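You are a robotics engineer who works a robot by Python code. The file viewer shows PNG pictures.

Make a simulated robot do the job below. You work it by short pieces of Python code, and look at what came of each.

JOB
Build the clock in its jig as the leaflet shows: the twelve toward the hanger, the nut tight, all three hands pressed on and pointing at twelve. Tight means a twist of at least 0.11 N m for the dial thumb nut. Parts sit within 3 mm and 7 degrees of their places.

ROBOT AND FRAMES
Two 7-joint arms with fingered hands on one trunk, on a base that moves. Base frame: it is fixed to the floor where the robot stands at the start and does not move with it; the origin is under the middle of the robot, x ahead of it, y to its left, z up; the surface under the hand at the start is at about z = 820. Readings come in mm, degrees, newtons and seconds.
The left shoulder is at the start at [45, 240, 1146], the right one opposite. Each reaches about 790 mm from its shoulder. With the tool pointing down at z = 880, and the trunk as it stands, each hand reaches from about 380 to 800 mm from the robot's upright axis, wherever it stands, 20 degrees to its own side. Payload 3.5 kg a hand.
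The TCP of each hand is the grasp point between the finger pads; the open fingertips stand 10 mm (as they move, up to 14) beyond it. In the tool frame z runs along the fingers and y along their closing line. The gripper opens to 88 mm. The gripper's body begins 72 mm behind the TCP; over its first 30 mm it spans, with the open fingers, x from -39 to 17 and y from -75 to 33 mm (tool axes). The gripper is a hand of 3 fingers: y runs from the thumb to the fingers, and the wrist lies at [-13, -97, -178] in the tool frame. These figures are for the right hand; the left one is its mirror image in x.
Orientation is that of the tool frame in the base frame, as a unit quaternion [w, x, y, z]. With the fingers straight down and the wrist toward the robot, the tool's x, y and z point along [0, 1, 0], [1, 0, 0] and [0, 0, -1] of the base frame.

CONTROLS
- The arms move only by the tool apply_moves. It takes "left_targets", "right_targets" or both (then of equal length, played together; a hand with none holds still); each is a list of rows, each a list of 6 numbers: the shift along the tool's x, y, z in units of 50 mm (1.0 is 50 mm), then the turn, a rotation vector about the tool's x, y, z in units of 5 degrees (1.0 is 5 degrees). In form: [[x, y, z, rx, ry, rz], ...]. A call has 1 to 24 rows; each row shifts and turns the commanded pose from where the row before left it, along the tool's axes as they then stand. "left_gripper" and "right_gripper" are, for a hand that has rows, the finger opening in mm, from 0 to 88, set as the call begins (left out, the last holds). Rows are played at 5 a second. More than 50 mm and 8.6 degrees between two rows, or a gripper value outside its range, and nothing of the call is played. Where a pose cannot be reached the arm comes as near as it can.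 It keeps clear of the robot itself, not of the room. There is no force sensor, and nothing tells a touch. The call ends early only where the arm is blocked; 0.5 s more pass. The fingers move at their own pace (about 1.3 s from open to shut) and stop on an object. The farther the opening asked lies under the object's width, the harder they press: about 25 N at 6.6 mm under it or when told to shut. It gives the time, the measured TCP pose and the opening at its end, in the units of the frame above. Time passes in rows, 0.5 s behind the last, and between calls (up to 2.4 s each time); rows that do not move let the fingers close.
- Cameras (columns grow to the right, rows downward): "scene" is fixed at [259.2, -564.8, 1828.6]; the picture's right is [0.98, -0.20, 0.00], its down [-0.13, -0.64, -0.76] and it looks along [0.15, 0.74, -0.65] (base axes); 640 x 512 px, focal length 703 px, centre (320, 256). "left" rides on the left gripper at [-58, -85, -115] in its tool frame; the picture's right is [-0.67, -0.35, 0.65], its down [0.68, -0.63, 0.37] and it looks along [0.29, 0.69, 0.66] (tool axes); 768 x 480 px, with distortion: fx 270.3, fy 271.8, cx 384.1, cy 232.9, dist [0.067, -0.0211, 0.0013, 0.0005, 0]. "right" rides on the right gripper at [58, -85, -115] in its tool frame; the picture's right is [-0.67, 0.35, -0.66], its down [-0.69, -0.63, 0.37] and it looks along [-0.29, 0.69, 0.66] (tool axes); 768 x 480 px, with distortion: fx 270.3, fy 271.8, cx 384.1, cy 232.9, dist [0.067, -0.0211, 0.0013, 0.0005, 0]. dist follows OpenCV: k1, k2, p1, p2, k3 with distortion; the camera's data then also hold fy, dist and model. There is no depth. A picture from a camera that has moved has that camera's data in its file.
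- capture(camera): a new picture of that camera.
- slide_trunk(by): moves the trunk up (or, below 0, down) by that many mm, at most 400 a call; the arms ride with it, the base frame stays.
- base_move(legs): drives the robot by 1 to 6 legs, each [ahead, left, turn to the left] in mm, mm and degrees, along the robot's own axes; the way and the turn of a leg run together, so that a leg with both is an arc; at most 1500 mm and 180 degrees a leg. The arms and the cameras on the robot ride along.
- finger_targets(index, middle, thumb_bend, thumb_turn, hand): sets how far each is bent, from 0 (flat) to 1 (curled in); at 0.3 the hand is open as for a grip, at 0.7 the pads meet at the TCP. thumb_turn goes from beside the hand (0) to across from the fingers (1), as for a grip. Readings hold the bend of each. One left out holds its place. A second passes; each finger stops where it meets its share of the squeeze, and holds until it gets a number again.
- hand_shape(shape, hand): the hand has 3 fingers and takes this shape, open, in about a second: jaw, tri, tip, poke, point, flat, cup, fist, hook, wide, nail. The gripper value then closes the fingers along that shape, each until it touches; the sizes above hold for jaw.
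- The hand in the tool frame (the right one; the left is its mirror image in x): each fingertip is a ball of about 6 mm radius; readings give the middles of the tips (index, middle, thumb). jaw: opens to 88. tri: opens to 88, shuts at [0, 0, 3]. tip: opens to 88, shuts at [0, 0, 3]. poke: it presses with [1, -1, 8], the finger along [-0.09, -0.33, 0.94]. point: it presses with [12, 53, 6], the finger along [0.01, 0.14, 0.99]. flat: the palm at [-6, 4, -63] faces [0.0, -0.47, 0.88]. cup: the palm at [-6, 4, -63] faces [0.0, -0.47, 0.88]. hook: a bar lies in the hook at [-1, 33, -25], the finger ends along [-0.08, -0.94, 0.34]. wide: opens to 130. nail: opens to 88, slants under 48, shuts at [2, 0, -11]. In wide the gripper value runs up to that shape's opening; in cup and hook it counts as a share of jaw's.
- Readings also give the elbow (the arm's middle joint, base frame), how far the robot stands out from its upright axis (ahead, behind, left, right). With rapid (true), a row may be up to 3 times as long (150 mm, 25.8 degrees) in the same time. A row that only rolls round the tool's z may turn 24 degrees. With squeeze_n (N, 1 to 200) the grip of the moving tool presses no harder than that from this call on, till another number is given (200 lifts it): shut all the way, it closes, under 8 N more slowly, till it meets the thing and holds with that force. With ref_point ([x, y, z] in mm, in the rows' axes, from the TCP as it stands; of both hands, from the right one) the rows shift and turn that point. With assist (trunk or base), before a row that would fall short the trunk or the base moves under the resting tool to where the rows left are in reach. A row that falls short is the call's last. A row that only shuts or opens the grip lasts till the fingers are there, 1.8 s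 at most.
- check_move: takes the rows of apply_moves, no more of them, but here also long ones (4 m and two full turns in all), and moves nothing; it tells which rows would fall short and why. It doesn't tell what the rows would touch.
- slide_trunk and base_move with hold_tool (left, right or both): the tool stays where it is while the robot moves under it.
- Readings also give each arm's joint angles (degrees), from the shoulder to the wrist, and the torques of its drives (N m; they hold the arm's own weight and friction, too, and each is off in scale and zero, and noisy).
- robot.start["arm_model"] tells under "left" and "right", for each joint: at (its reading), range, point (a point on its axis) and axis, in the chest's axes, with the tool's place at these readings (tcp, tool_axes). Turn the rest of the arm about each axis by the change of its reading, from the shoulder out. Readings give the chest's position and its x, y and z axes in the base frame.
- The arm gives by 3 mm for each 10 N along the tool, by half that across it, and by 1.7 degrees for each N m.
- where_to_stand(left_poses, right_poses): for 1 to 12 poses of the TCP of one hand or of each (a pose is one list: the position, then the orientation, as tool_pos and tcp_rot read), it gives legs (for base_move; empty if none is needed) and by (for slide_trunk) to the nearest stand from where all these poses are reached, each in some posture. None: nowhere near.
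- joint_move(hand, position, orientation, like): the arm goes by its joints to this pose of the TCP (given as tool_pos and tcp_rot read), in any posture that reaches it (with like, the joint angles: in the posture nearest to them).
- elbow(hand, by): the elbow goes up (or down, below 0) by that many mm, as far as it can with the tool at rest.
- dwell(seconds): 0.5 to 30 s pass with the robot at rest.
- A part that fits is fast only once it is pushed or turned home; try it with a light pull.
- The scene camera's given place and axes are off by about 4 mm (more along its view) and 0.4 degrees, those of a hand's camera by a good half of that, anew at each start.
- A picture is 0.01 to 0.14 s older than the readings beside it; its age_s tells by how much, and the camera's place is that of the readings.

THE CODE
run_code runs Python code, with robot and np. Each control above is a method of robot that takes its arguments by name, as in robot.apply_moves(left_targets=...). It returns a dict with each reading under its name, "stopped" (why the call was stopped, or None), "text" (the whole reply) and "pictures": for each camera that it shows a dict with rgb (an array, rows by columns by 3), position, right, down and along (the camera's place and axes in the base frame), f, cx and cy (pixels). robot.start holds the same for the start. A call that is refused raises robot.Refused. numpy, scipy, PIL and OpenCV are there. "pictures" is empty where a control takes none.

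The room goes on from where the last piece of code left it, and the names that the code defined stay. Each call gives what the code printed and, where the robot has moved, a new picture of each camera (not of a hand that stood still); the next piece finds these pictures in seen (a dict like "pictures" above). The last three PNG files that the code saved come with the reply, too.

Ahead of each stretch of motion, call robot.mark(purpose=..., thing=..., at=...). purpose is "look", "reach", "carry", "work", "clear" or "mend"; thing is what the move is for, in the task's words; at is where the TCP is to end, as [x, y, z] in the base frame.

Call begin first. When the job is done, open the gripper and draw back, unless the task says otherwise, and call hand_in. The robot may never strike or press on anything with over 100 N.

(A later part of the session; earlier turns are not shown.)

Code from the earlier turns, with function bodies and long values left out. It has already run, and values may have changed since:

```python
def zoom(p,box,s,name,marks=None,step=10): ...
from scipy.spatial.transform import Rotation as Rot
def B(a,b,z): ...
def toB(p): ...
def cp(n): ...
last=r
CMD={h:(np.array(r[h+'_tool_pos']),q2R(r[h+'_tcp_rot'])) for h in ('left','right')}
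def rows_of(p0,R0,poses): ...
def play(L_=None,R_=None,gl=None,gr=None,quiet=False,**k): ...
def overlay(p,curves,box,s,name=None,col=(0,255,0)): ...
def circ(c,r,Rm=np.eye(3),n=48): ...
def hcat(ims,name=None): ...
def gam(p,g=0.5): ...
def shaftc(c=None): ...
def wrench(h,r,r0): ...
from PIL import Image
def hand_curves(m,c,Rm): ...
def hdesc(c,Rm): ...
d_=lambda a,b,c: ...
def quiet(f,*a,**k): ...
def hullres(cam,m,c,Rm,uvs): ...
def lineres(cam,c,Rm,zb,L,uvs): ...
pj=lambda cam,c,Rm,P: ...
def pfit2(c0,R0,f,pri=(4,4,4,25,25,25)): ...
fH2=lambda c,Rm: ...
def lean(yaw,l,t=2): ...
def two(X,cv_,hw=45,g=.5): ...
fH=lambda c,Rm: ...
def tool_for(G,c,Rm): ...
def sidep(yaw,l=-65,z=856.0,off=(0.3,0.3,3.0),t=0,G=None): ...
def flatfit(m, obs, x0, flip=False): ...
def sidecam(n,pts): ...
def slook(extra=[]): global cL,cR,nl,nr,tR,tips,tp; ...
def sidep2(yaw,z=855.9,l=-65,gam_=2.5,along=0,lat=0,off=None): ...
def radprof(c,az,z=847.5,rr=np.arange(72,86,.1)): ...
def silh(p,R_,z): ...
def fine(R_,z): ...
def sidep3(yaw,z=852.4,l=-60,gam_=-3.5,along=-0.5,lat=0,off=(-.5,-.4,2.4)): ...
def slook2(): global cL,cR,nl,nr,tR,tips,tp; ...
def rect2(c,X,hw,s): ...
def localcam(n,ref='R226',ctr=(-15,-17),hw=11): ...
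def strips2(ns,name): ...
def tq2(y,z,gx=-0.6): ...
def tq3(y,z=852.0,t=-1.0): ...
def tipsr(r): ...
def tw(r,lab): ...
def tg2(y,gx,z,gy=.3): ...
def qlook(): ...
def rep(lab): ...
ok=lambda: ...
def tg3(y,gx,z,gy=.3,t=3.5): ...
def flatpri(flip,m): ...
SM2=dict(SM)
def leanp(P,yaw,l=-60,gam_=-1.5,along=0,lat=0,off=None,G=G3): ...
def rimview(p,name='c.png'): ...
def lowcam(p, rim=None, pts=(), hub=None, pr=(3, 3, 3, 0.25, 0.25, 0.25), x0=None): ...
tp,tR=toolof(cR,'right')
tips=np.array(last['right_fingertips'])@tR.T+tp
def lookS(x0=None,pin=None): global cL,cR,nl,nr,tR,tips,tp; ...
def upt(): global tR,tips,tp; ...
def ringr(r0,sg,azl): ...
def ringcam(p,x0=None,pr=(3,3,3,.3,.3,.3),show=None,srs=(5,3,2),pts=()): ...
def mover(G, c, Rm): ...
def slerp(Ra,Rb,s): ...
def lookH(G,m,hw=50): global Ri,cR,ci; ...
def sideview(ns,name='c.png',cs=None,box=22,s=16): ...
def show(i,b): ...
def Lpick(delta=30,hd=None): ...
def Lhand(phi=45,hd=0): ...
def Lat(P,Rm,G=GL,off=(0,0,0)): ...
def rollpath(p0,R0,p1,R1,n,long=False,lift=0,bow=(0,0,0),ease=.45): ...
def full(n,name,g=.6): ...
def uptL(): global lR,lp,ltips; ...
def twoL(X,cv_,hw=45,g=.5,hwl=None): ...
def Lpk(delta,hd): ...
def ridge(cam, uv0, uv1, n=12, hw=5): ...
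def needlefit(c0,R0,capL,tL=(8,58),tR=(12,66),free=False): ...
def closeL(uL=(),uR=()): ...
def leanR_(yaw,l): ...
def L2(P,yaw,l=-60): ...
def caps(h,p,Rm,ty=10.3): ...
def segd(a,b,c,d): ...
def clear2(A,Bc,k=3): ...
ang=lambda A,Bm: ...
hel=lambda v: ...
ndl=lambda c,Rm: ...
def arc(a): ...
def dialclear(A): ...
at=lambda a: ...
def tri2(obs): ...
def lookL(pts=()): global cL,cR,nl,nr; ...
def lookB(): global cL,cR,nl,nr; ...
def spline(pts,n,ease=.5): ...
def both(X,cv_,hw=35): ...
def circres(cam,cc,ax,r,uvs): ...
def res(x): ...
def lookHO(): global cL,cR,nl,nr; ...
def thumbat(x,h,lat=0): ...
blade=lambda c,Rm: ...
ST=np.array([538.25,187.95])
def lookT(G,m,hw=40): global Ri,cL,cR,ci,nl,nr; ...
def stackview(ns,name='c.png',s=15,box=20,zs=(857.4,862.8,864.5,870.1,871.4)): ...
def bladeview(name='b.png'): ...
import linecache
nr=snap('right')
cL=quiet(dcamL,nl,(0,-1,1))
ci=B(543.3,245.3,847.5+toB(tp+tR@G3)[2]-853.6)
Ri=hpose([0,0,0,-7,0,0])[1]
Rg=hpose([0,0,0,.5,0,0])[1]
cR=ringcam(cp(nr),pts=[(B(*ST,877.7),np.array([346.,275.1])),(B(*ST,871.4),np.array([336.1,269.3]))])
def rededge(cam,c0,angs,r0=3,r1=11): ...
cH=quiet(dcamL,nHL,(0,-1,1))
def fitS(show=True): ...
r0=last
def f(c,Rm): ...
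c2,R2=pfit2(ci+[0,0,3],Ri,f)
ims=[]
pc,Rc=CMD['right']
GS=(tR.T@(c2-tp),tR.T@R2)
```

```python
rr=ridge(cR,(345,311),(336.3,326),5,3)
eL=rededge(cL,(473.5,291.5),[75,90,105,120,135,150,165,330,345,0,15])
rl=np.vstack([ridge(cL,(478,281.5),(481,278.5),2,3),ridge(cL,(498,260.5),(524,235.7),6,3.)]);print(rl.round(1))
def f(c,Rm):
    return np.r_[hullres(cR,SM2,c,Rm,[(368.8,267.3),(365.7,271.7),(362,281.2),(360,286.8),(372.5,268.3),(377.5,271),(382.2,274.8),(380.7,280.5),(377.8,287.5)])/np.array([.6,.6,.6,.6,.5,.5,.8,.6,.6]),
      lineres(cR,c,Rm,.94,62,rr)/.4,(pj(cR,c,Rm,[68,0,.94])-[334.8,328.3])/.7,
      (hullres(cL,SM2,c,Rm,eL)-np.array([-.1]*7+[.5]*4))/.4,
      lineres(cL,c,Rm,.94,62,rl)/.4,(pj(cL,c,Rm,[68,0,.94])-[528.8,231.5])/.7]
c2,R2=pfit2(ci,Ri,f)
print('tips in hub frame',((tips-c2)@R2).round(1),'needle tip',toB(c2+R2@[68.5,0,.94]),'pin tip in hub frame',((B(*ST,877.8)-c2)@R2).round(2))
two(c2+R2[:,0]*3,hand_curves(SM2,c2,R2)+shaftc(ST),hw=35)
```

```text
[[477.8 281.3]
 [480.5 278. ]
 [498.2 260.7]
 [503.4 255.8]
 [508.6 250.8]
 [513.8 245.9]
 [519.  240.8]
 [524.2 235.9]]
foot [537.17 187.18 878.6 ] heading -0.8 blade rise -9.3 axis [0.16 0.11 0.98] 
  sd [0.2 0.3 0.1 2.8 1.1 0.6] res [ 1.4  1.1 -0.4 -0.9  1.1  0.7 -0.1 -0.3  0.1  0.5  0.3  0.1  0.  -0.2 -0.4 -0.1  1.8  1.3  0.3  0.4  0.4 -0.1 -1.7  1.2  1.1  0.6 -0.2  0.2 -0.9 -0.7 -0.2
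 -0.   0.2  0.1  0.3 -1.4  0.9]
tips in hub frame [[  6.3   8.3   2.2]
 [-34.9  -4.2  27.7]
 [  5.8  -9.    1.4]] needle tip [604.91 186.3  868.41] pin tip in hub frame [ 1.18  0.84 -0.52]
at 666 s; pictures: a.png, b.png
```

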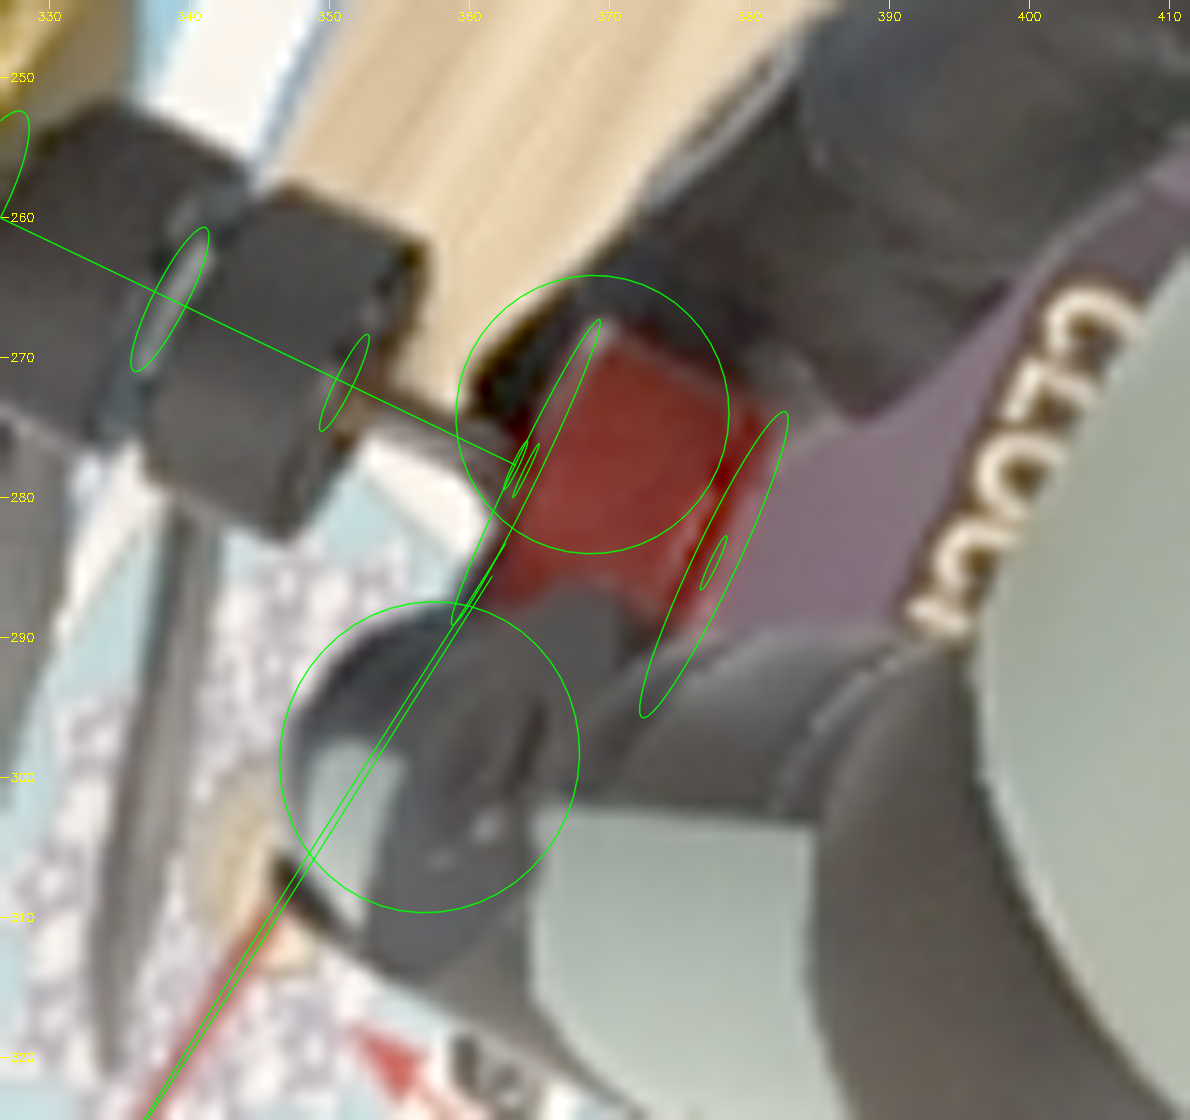

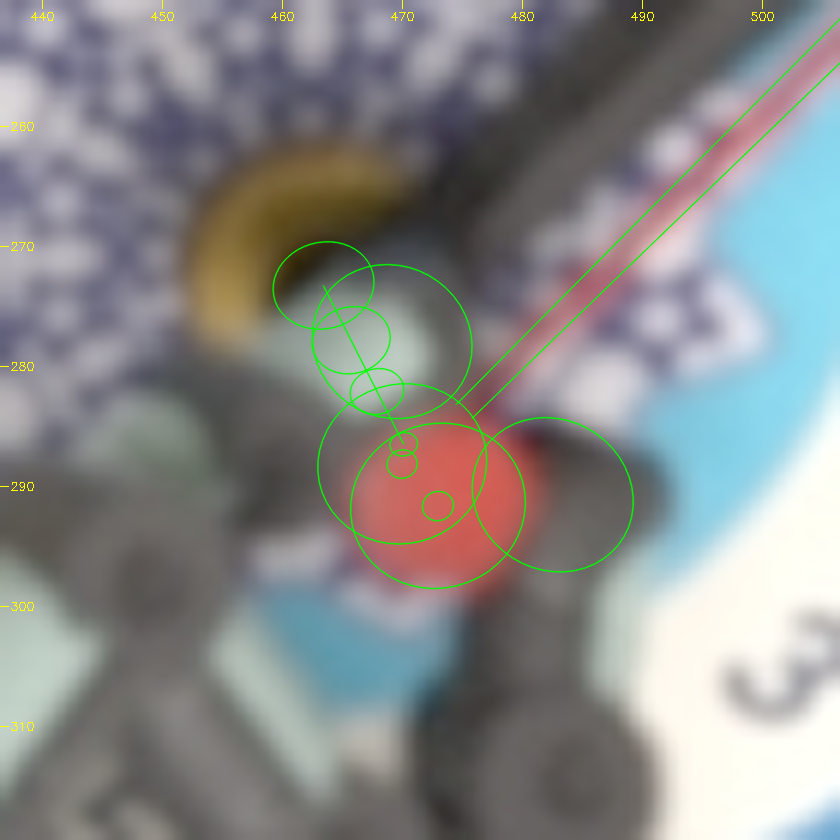

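```python
c1=c2.copy();R1=Rot.from_rotvec(R2[:,0]*np.radians(1.5)).as_matrix()@R2;print(hdesc(c1,R1))
GS=(tR.T@(c1-tp),tR.T@R1);mv=mover(GS,c1,R1);P0=toB(c1);T2=ST+[.1,0]
ps=[mv((*(P0[:2]+(T2-P0[:2])*s),z),slerp(R1,Rg,s)) for s,z in ((0,879.8),(.03,881.2),(.18,882),(.42,882.2),(.68,882.1),(.9,881.8),(1,881.3),(1,880.7))]
p_,R_=ps[-1];print('cam',toB(p_+R_@[58,-85,-115]),'wrist',toB(p_+R_@[-13,-97,-178]),hel(R_[:,1]),hel(R_[:,2]))
t=robot.check_move(right_targets=rows_of(*CMD['right'],ps+[mv((*T2,868),Rg)]))['text'];print(t[:200])
print(robot.start['arm_model']['right']['range'])
```

```text
foot [537.17 187.18 878.6 ] heading -0.8 blade rise -9.3 axis [0.16 0.08 0.98]
cam [416.83 100.58 872.7 ] wrist [386.21  83.32 961.69] (92, 3) (3, -22)
every row is in reach
right fingertips at the last pose, as now bent (base frame): [[430.0, 387.0, 871.0], [396.0, 360.0, 896.0], [436.0, 370.0, 872.0]]
[[-66.0, 170.0], [-23.0, 147.0], [-147.0, 147.0], [2.0, 144.0], [-164.0, 164.0], [-164.0, 164.0], [-172.0, 172.0]]
at 666 s; pictures: scene
```

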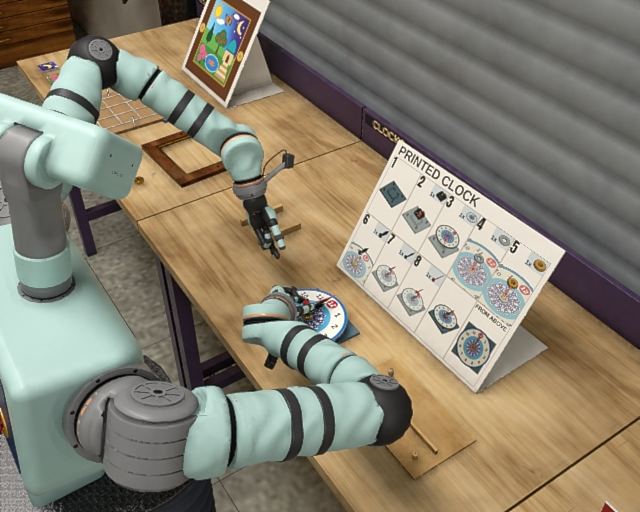

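```python
robot.mark(purpose='mend',thing='second hand (missed the pin: lift, level and centre it)',at=[float(v) for v in ps[-1][0]])
pc,Rc=CMD['right']
play(R_=[(pc+[0,0,dz],Rc) for dz in (1.4,2.8)])
lookT(GS,SM2,35);print(wrench('right',last,r0).round(1))
eL,rl=fitS()
Image.fromarray(hcat([zoom(gam(cR,.45),(325,258,388,340),11,None),overlay(gam(cL,.7),hand_curves(SM2,ci,Ri)[:1],(490,220,545,275),10)])).save('c.png')
```

```text
t 666.7 chest [23.3, 128.6, 1150.1]
right [429.2 378.8 886.2] B [540.51 188.55 886.2 ] err [-0.09 -1.27 -0.09] rot err [ 0.21  0.03 -0.09] w 5.8 
   q [76.4, 30.8, -87.0, 111.0, 18.5, -64.3, 32.5] el [449.6, -19.4, 1061.0] tips [[1.0, 6.3, 3.1], [-7.6, -3.0, -45.3], [1.0, -11.0, 2.0]]
ringcam [-0.06  0.43 -0.99  0.02  0.01  0.01] n 265 mad 0.36 sd [0.42 0.61 0.1 ]
R313 L266 idx [543.39 196.23 882.28] thumb [542.87 178.93 883.36] G3 [543.64 189.82 883.58] cmd-true [-0.36 -0.26  1.34] [[1.0, 6.3, 3.1], [-7.6, -3.0, -45.3], [1.0, -11.0, 2.0]] 5.8
foot [536.88 187.81 882.02] heading -0.7 blade rise -9.4 axis [0.16 0.08 0.98]
[ 0.2 -0.2 -0.1]
top edges [-0.29 -0.3   0.63  0.72  0.41  0.    0.39  0.17 -0.28]
needle [-0.29 -0.19  1.36  1.7   2.02  2.4   2.95  2.97]
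at 667 s; pictures: scene, right, a.png, b.png, c.png
```

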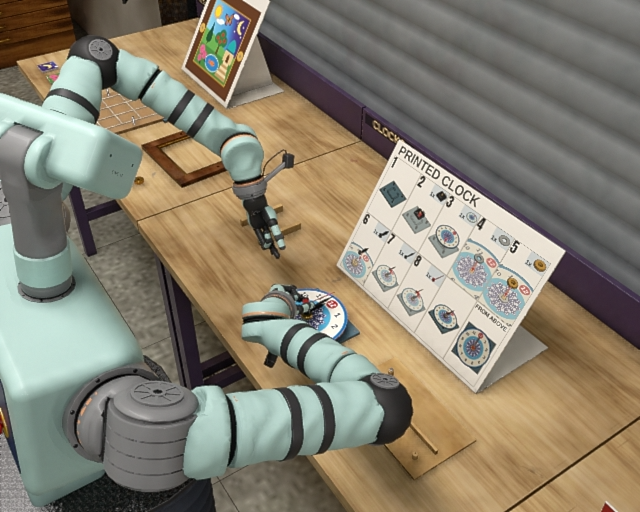

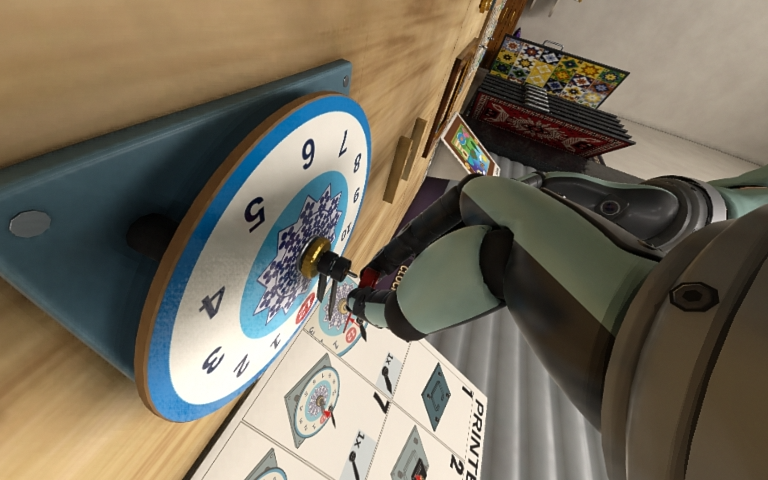

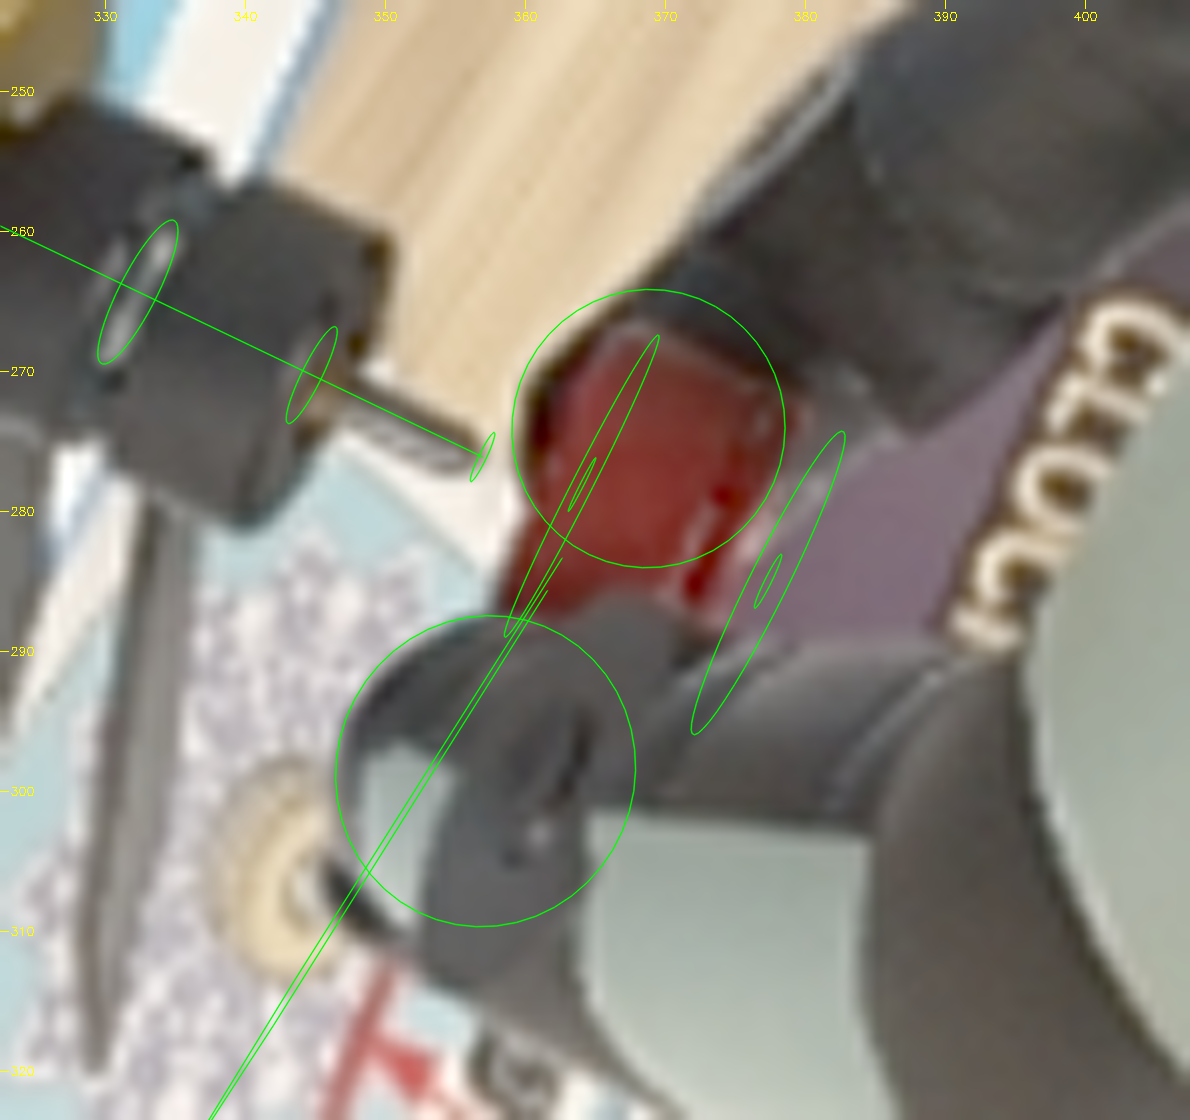

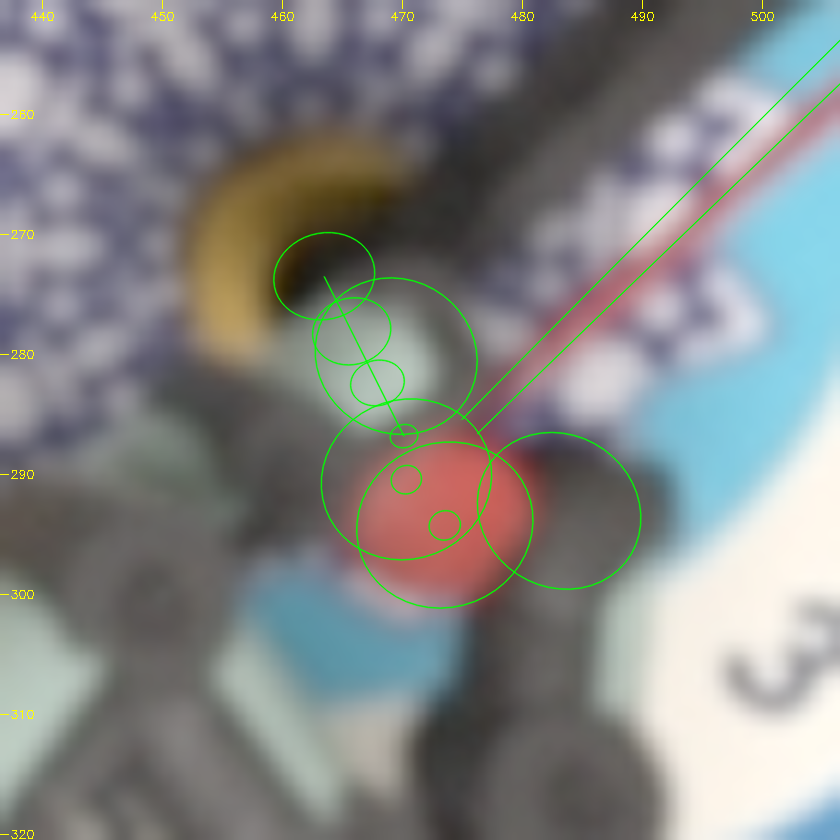

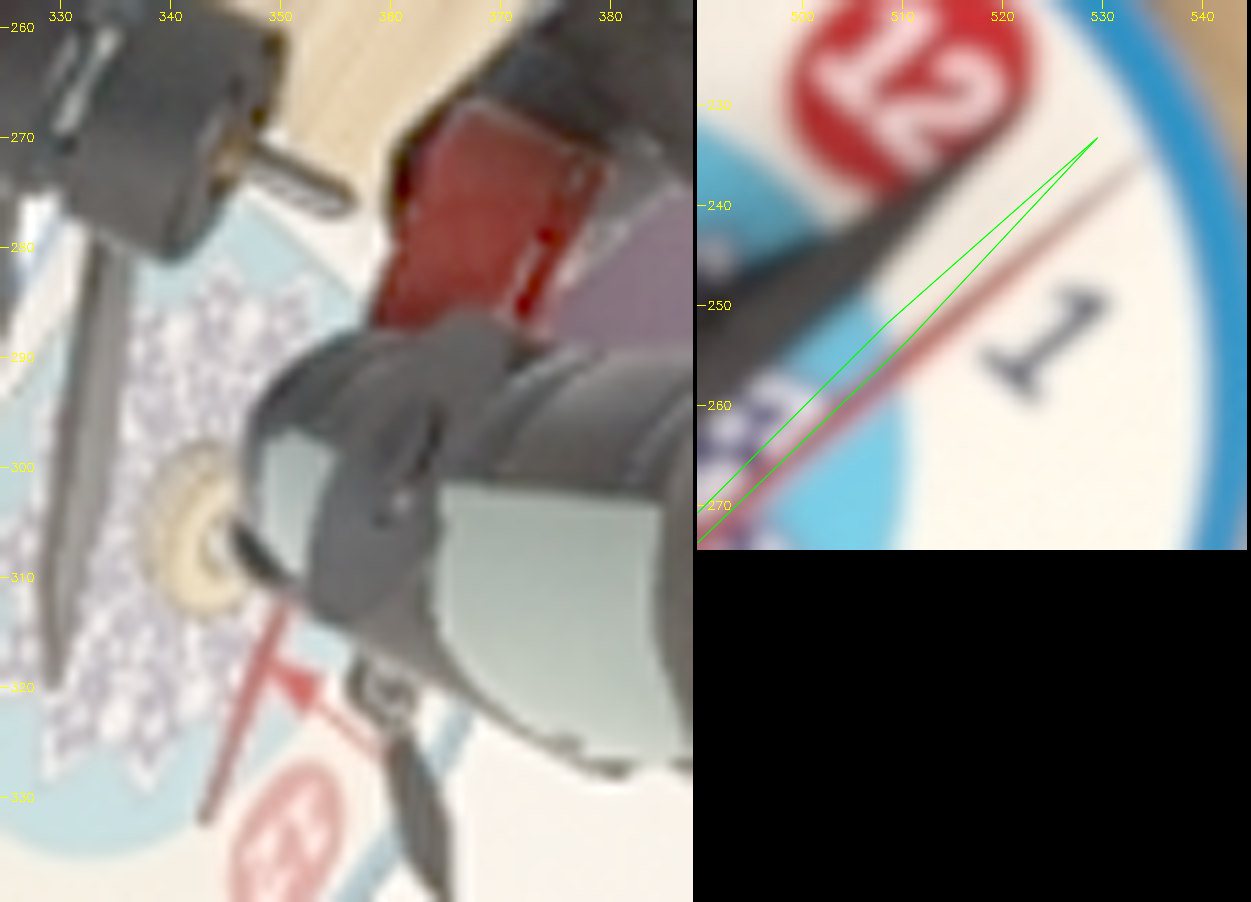

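```python
Image.fromarray(zoom(gam(cR,.38),(340,258,385,295),24,None)).save('c.png')
rr=ridge(cR,(349.7,314.5),(343.8,330),5,3)
eL=rededge(cL,(473.3,293.3),[90,105,120,135,150,165,330,345,0]);
rl=np.vstack([ridge(cL,(478.5,283),(481.5,280),2,3),ridge(cL,(500,263.5),(530,238.5),7,3.)]);print(rl.round(1))
def f(c,Rm):
    return np.r_[hullres(cR,SM2,c,Rm,[(366,267),(363.3,271.5),(360.2,279.5),(358,285.5),(369.5,267.2),(374.5,269.6),(380.3,273.5),(377.5,280),(374.3,286.8)])/np.array([.6,.6,.4,.4,.5,.5,.8,.6,.6]),
      lineres(cR,c,Rm,.94,62,rr)/.4,(pj(cR,c,Rm,[68,0,.94])-[342.9,332.6])/.7,
      (hullres(cL,SM2,c,Rm,eL)-np.array([-.1]*6+[.5]*3))/.4,
      lineres(cL,c,Rm,.94,62,rl)/.4,(pj(cL,c,Rm,[68,0,.94])-[534.5,235])/.7]
c2,R2=pfit2(ci,Rg,f)
print('tips in hub frame',((tips-c2)@R2).round(1))
two(c2+R2[:,0]*3,hand_curves(SM2,c2,R2)+shaftc(ST),hw=35)
```

```text
[[478.3 282.8]
 [481.5 280. ]
 [500.4 264. ]
 [505.3 259.6]
 [510.2 255.5]
 [515.2 251.3]
 [520.2 247.1]
 [525.2 242.9]
 [530.1 238.7]]
foot [537.04 187.93 880.83] heading -0.5 blade rise -2.9 axis [0.05 0.04 1.  ] 
  sd [0.2 0.3 0.1 1.7 0.8 0.3] res [ 1.1  1.2  0.  -0.8  0.4  0.4  0.1  0.1  0.   0.4  0.4  0.2 -0.1 -0.4 -0.2 -0.   1.2  0.5  2.1  1.   0.1 -1.5  1.4  0.8  0.6 -0.8 -0.8 -0.1 -0.4 -0.2 -0.
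  0.1  0.3  0.2 -1.4  1. ]
tips in hub frame [[  6.2   8.3   2.1]
 [-31.8  -2.4  32.9]
 [  5.8  -9.    2.5]]
at 667 s; pictures: c.png, a.png, b.png
```

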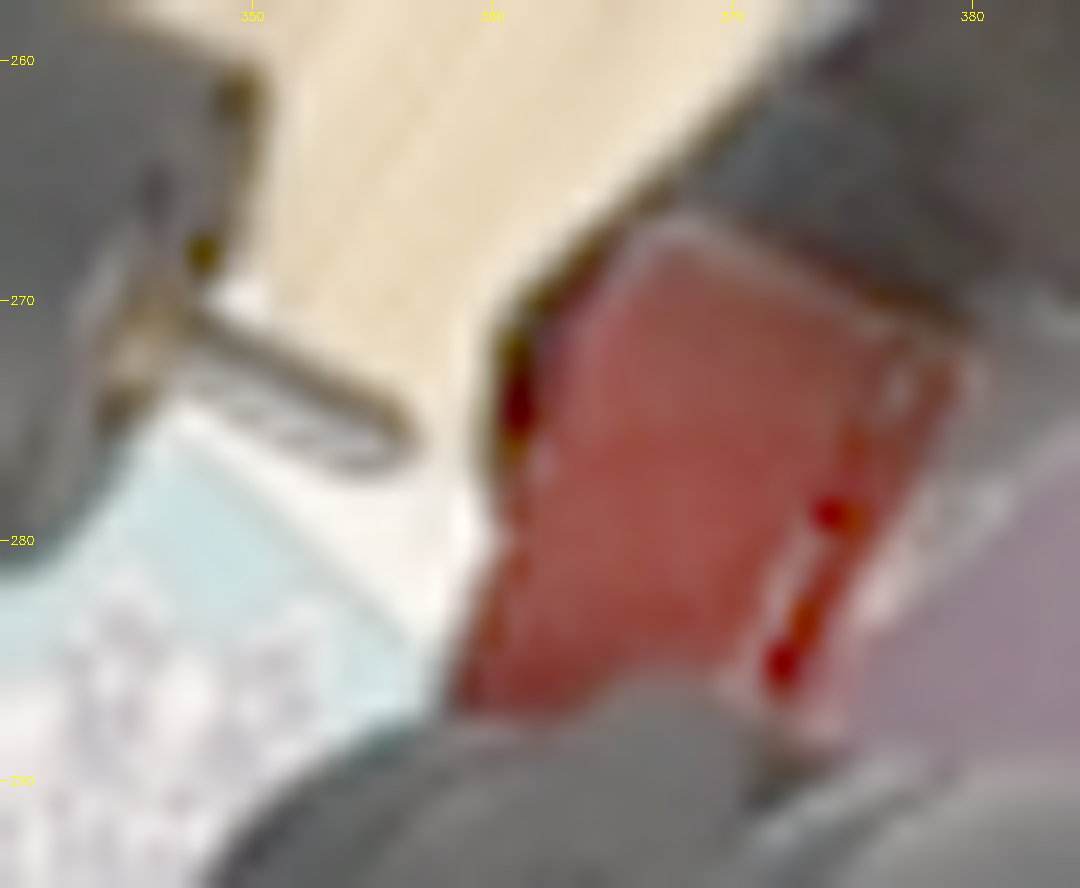

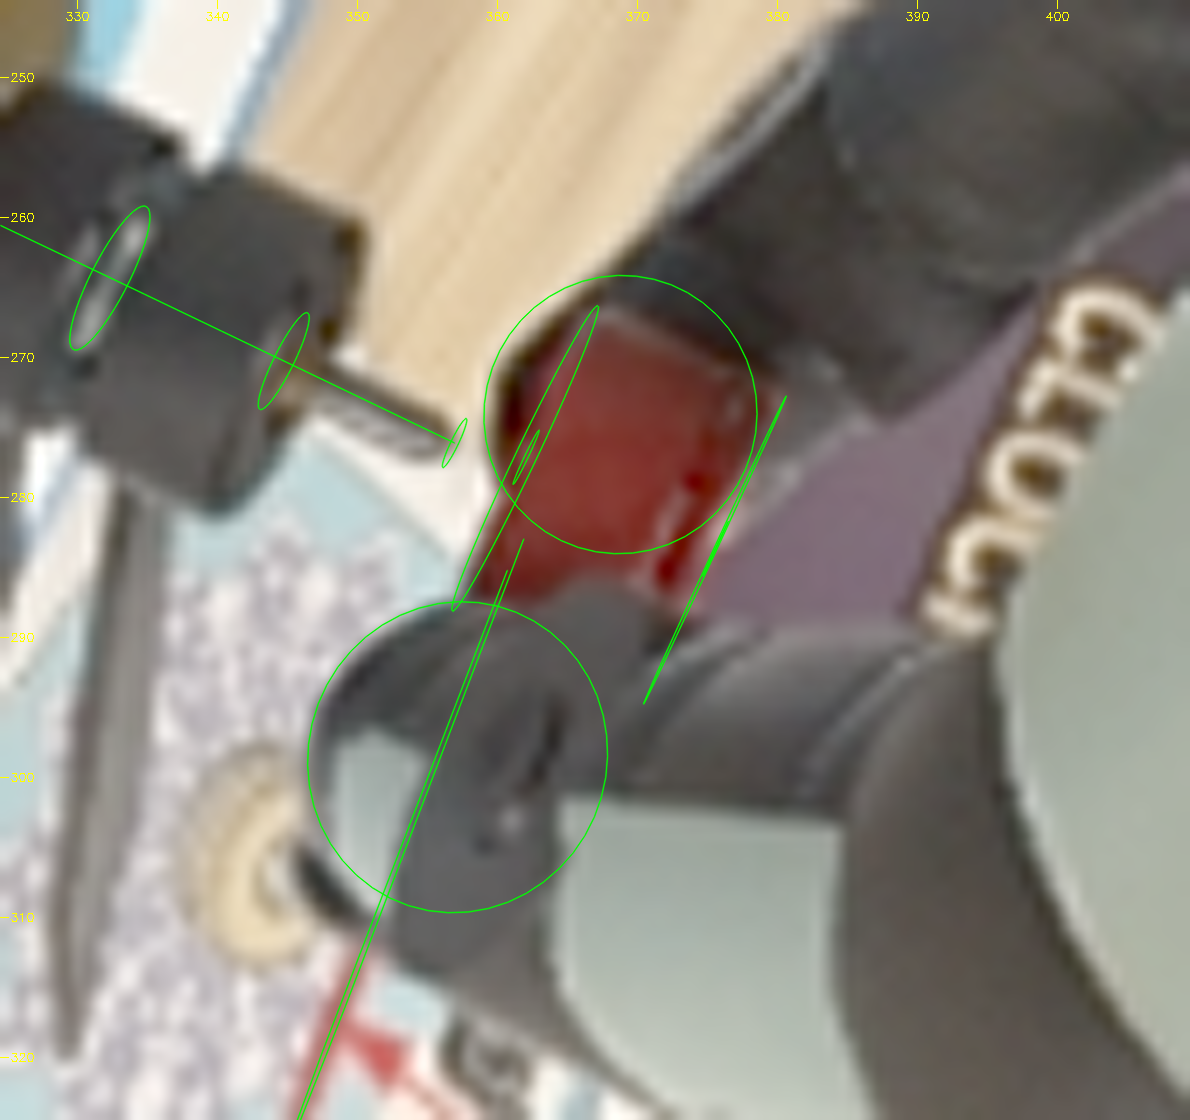

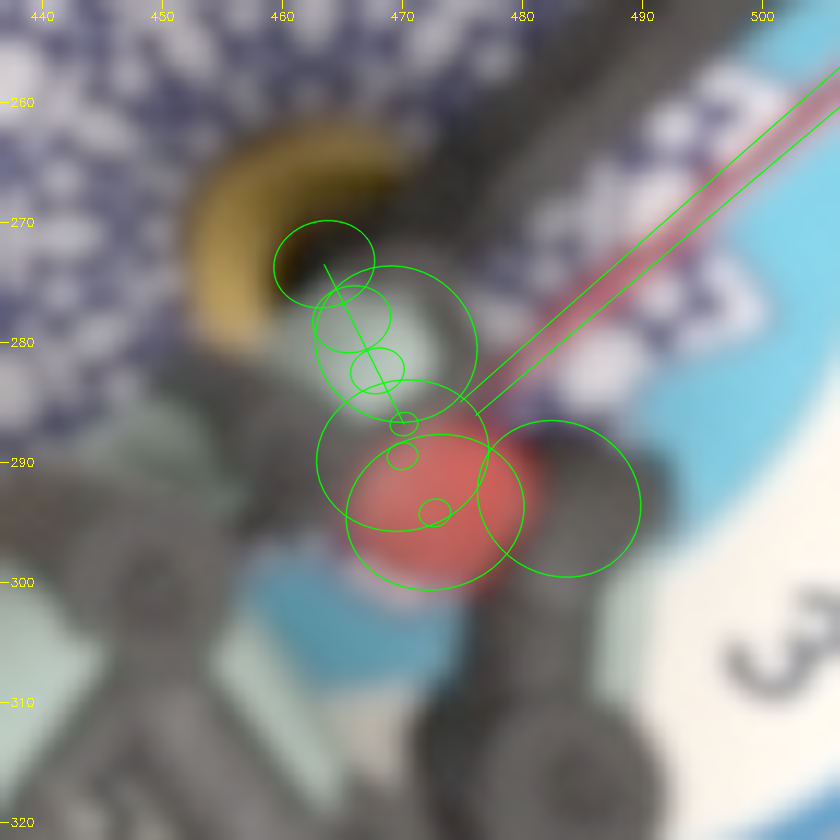

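```python
c1=c2.copy();R1=Rot.from_rotvec(R2[:,0]*np.radians(1.)).as_matrix()@R2
GS=(tR.T@(c1-tp),tR.T@R1);mv=mover(GS,c1,R1);P0=toB(c1);T2=ST+[.05,-.05]
ps=[mv((*(P0[:2]+(T2-P0[:2])*s),z),slerp(R1,Rg,s)) for s,z in ((.3,880.9),(.65,880.7),(.92,880.3),(1,879.8),(1,879.4))]
play(R_=ps)
def lookS():
    global eL,rl
    lookT(GS,SM2,35);print(wrench('right',last,r0).round(1))
    eL,rl=fitS()
    Image.fromarray(hcat([zoom(gam(cR,.45),(330,258,388,340),11,None),overlay(gam(cL,.7),hand_curves(SM2,ci,Ri)[:1],(490,220,545,275),10)])).save('c.png')
lookS()
```

```text
t 668.3 chest [23.3, 128.5, 1150.1]
right [430.4 378.6 884.2] B [541.55 187.91 884.2 ] err [ 0.17 -1.82 -0.91] rot err [-0.25  0.07 -0.42] w 5.8 
   q [74.8, 30.9, -87.2, 110.8, 13.5, -63.5, 32.6] el [448.0, -21.8, 1055.5] tips [[1.0, 6.3, 3.1], [-7.6, -3.0, -45.3], [1.0, -11.0, 2.0]]
ringcam [ 0.33  0.89 -2.08  0.03 -0.02  0.01] n 242 mad 0.35 sd [0.43 0.6  0.1 ]
R314 L267 idx [544.55 196.05 880.51] thumb [544.21 178.74 881.35] G3 [544.83 189.63 881.74] cmd-true [-0.47 -0.04  2.12] [[1.0, 6.3, 3.1], [-7.6, -3.0, -45.3], [1.0, -11.0, 2.0]] 5.8
foot [538.38 187.69 878.67] heading 0.2 blade rise -0.3 axis [0.01 0.01 1.  ]
[ 1.3  0.7 -0.9]
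top edges [ 0.2  -0.12 -0.21 -0.08 -0.09 -0.18  0.89  0.69  0.18]
needle [-0.18 -0.57  0.12  0.01  0.1   0.16  0.26  0.25]
at 668 s; pictures: scene, a.png, b.png, c.png
```

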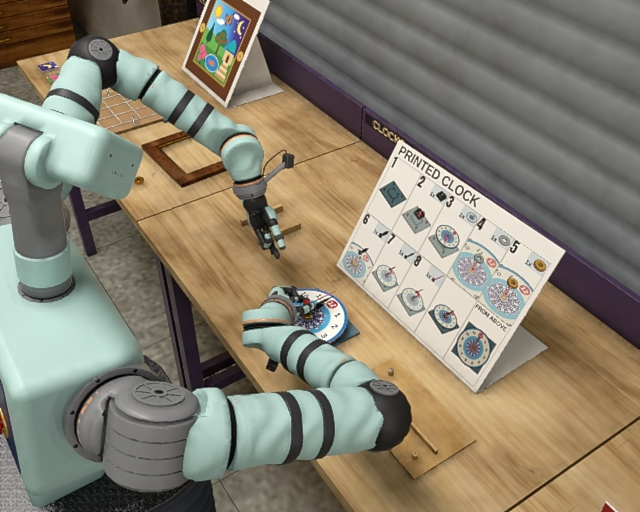

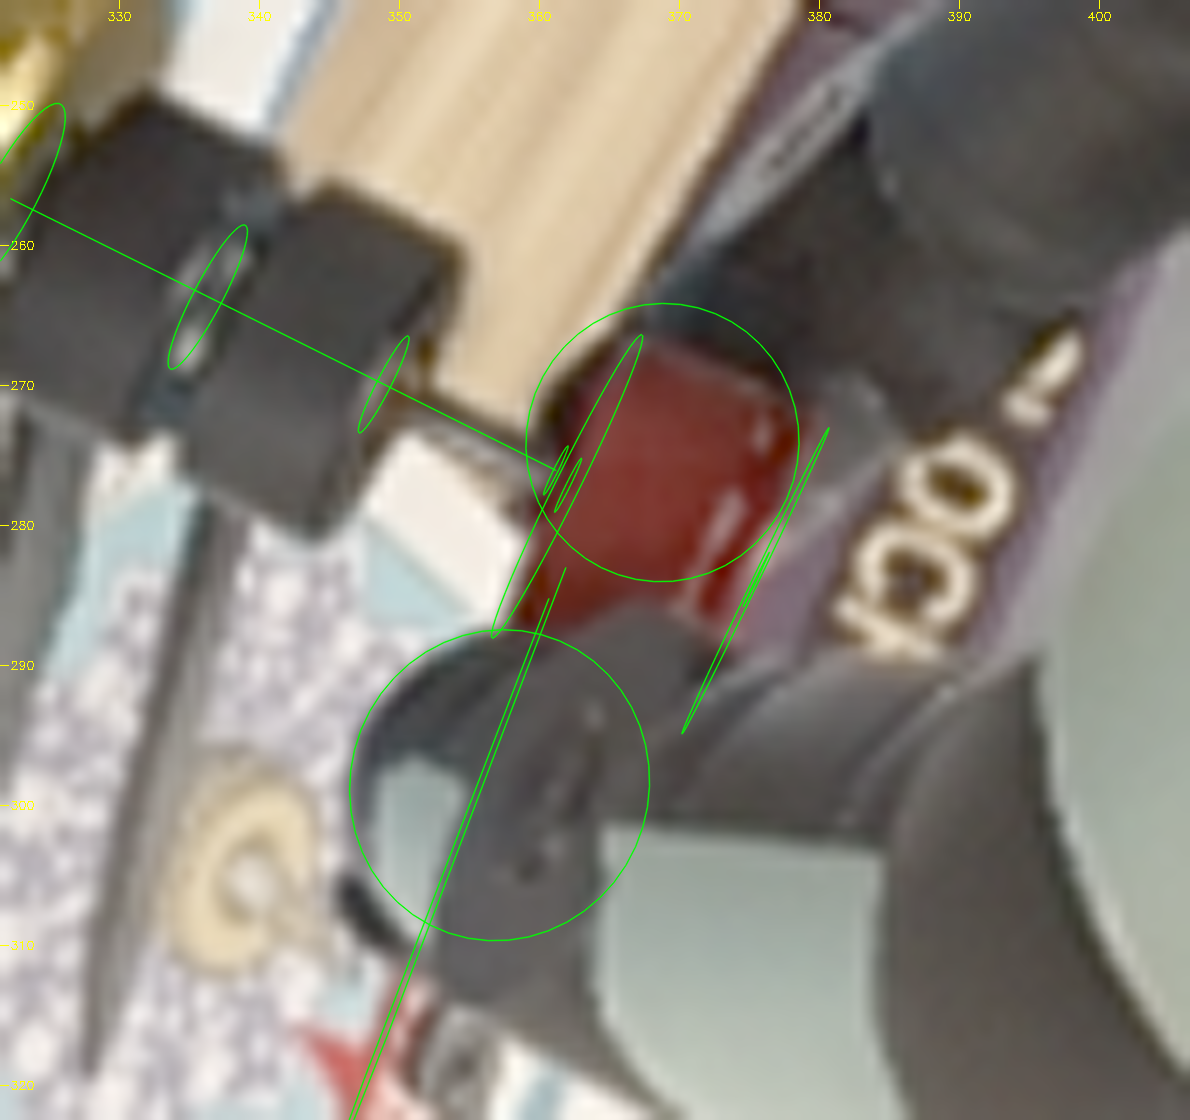

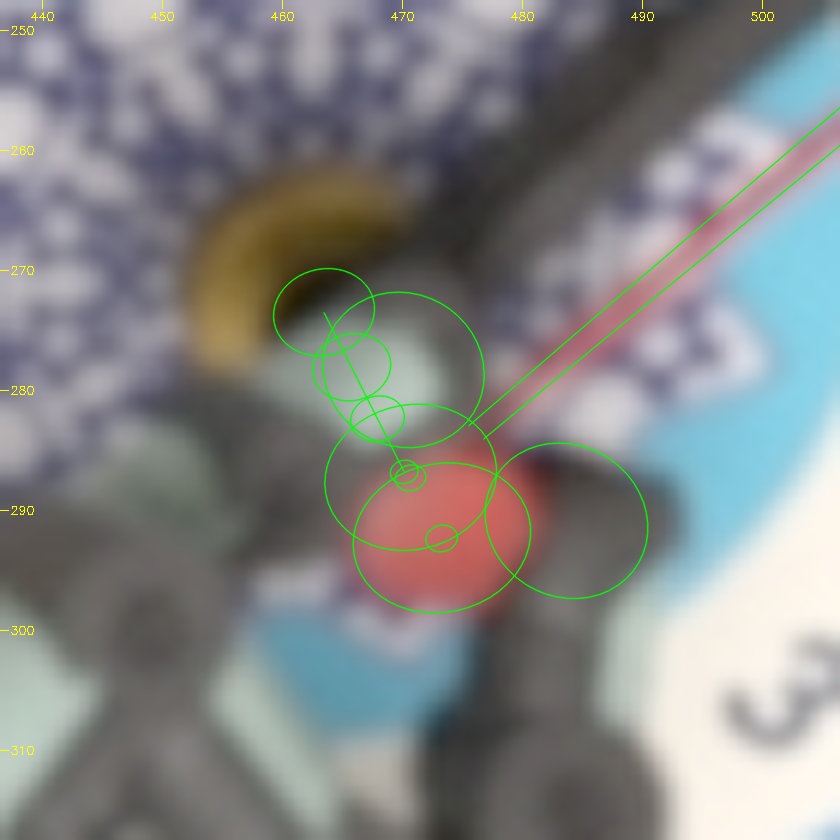

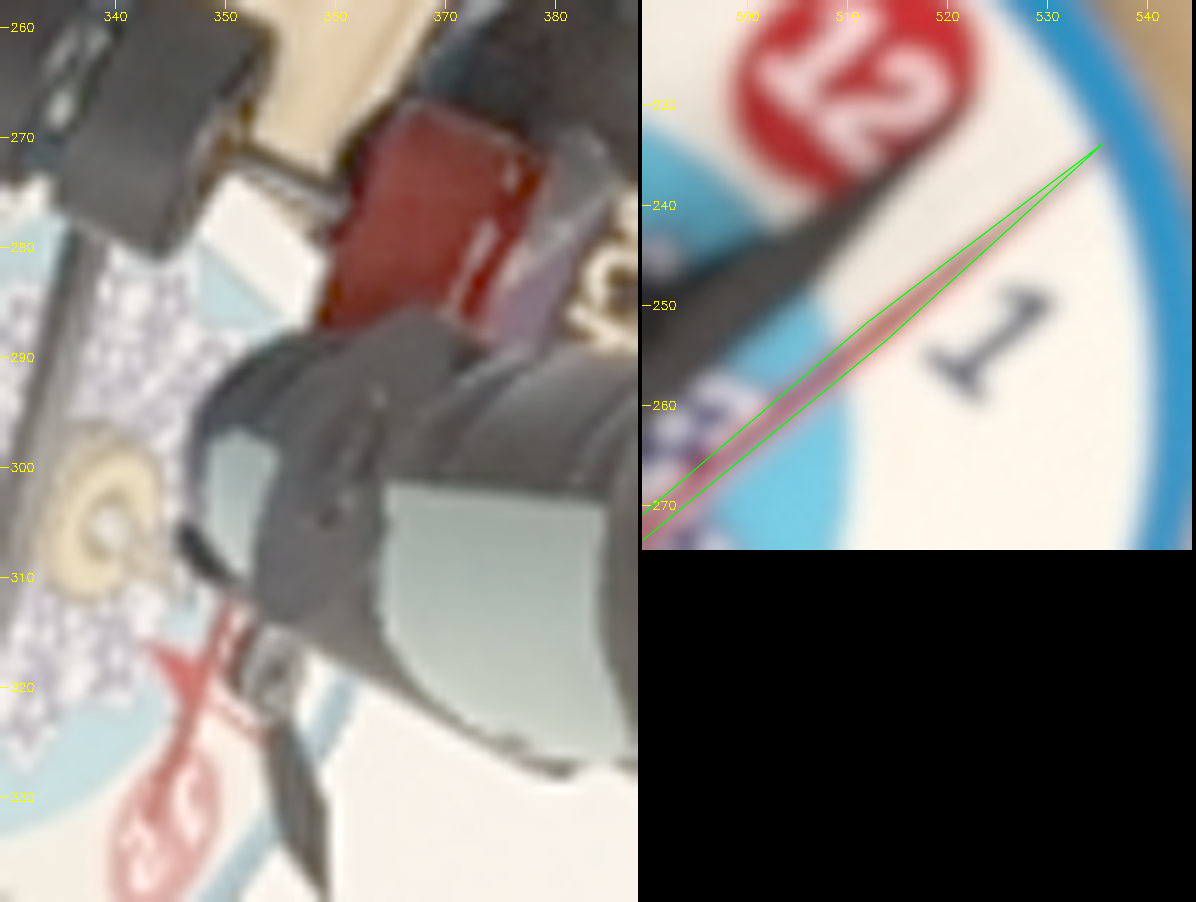

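```python
pc,Rc=CMD['right'];r0=last;nA=nr
robot.mark(purpose='work',thing='second hand (thread it on the pin)',at=[float(v) for v in pc-[0,0,6]])
play(R_=[(pc+d_(0,.15,dz),Rc) for dz in (-.6,-1.3,-2.0)])
lookS()
```

```text
t 669.3 chest [23.3, 128.5, 1150.1]
right [430.2 380.2 881.4] B [541.96 189.47 881.4 ] err [ 0.03 -0.36 -1.71] rot err [-0.23  0.18 -0.25] w 5.8 
   q [74.4, 30.7, -87.3, 110.6, 13.1, -63.5, 32.7] el [449.1, -24.3, 1053.3] tips [[1.0, 6.3, 3.1], [-7.6, -3.0, -45.3], [1.0, -11.0, 2.0]]
ringcam [ 0.66  0.97 -1.9  -0.05 -0.06  0.01] n 236 mad 0.30 sd [0.43 0.6  0.1 ]
R315 L268 idx [543.85 196.42 878.56] thumb [543.51 179.11 879.39] G3 [544.13 190.   879.79] cmd-true [ 0.23 -0.26  2.07] [[1.0, 6.3, 3.1], [-7.6, -3.0, -45.3], [1.0, -11.0, 2.0]] 5.8
foot [537.68 188.07 876.72] heading 0.2 blade rise -0.3 axis [0.01 0.   1.  ]
[-0.1 -0.5  0.5]
top edges [-0.21 -0.19 -0.09 -0.01 -0.21 -0.28  0.7   0.71  0.52]
needle [ 0.23 -0.06  1.25  1.5   1.96  2.24  2.86  2.93]
at 669 s; pictures: scene, a.png, b.png, c.png
```

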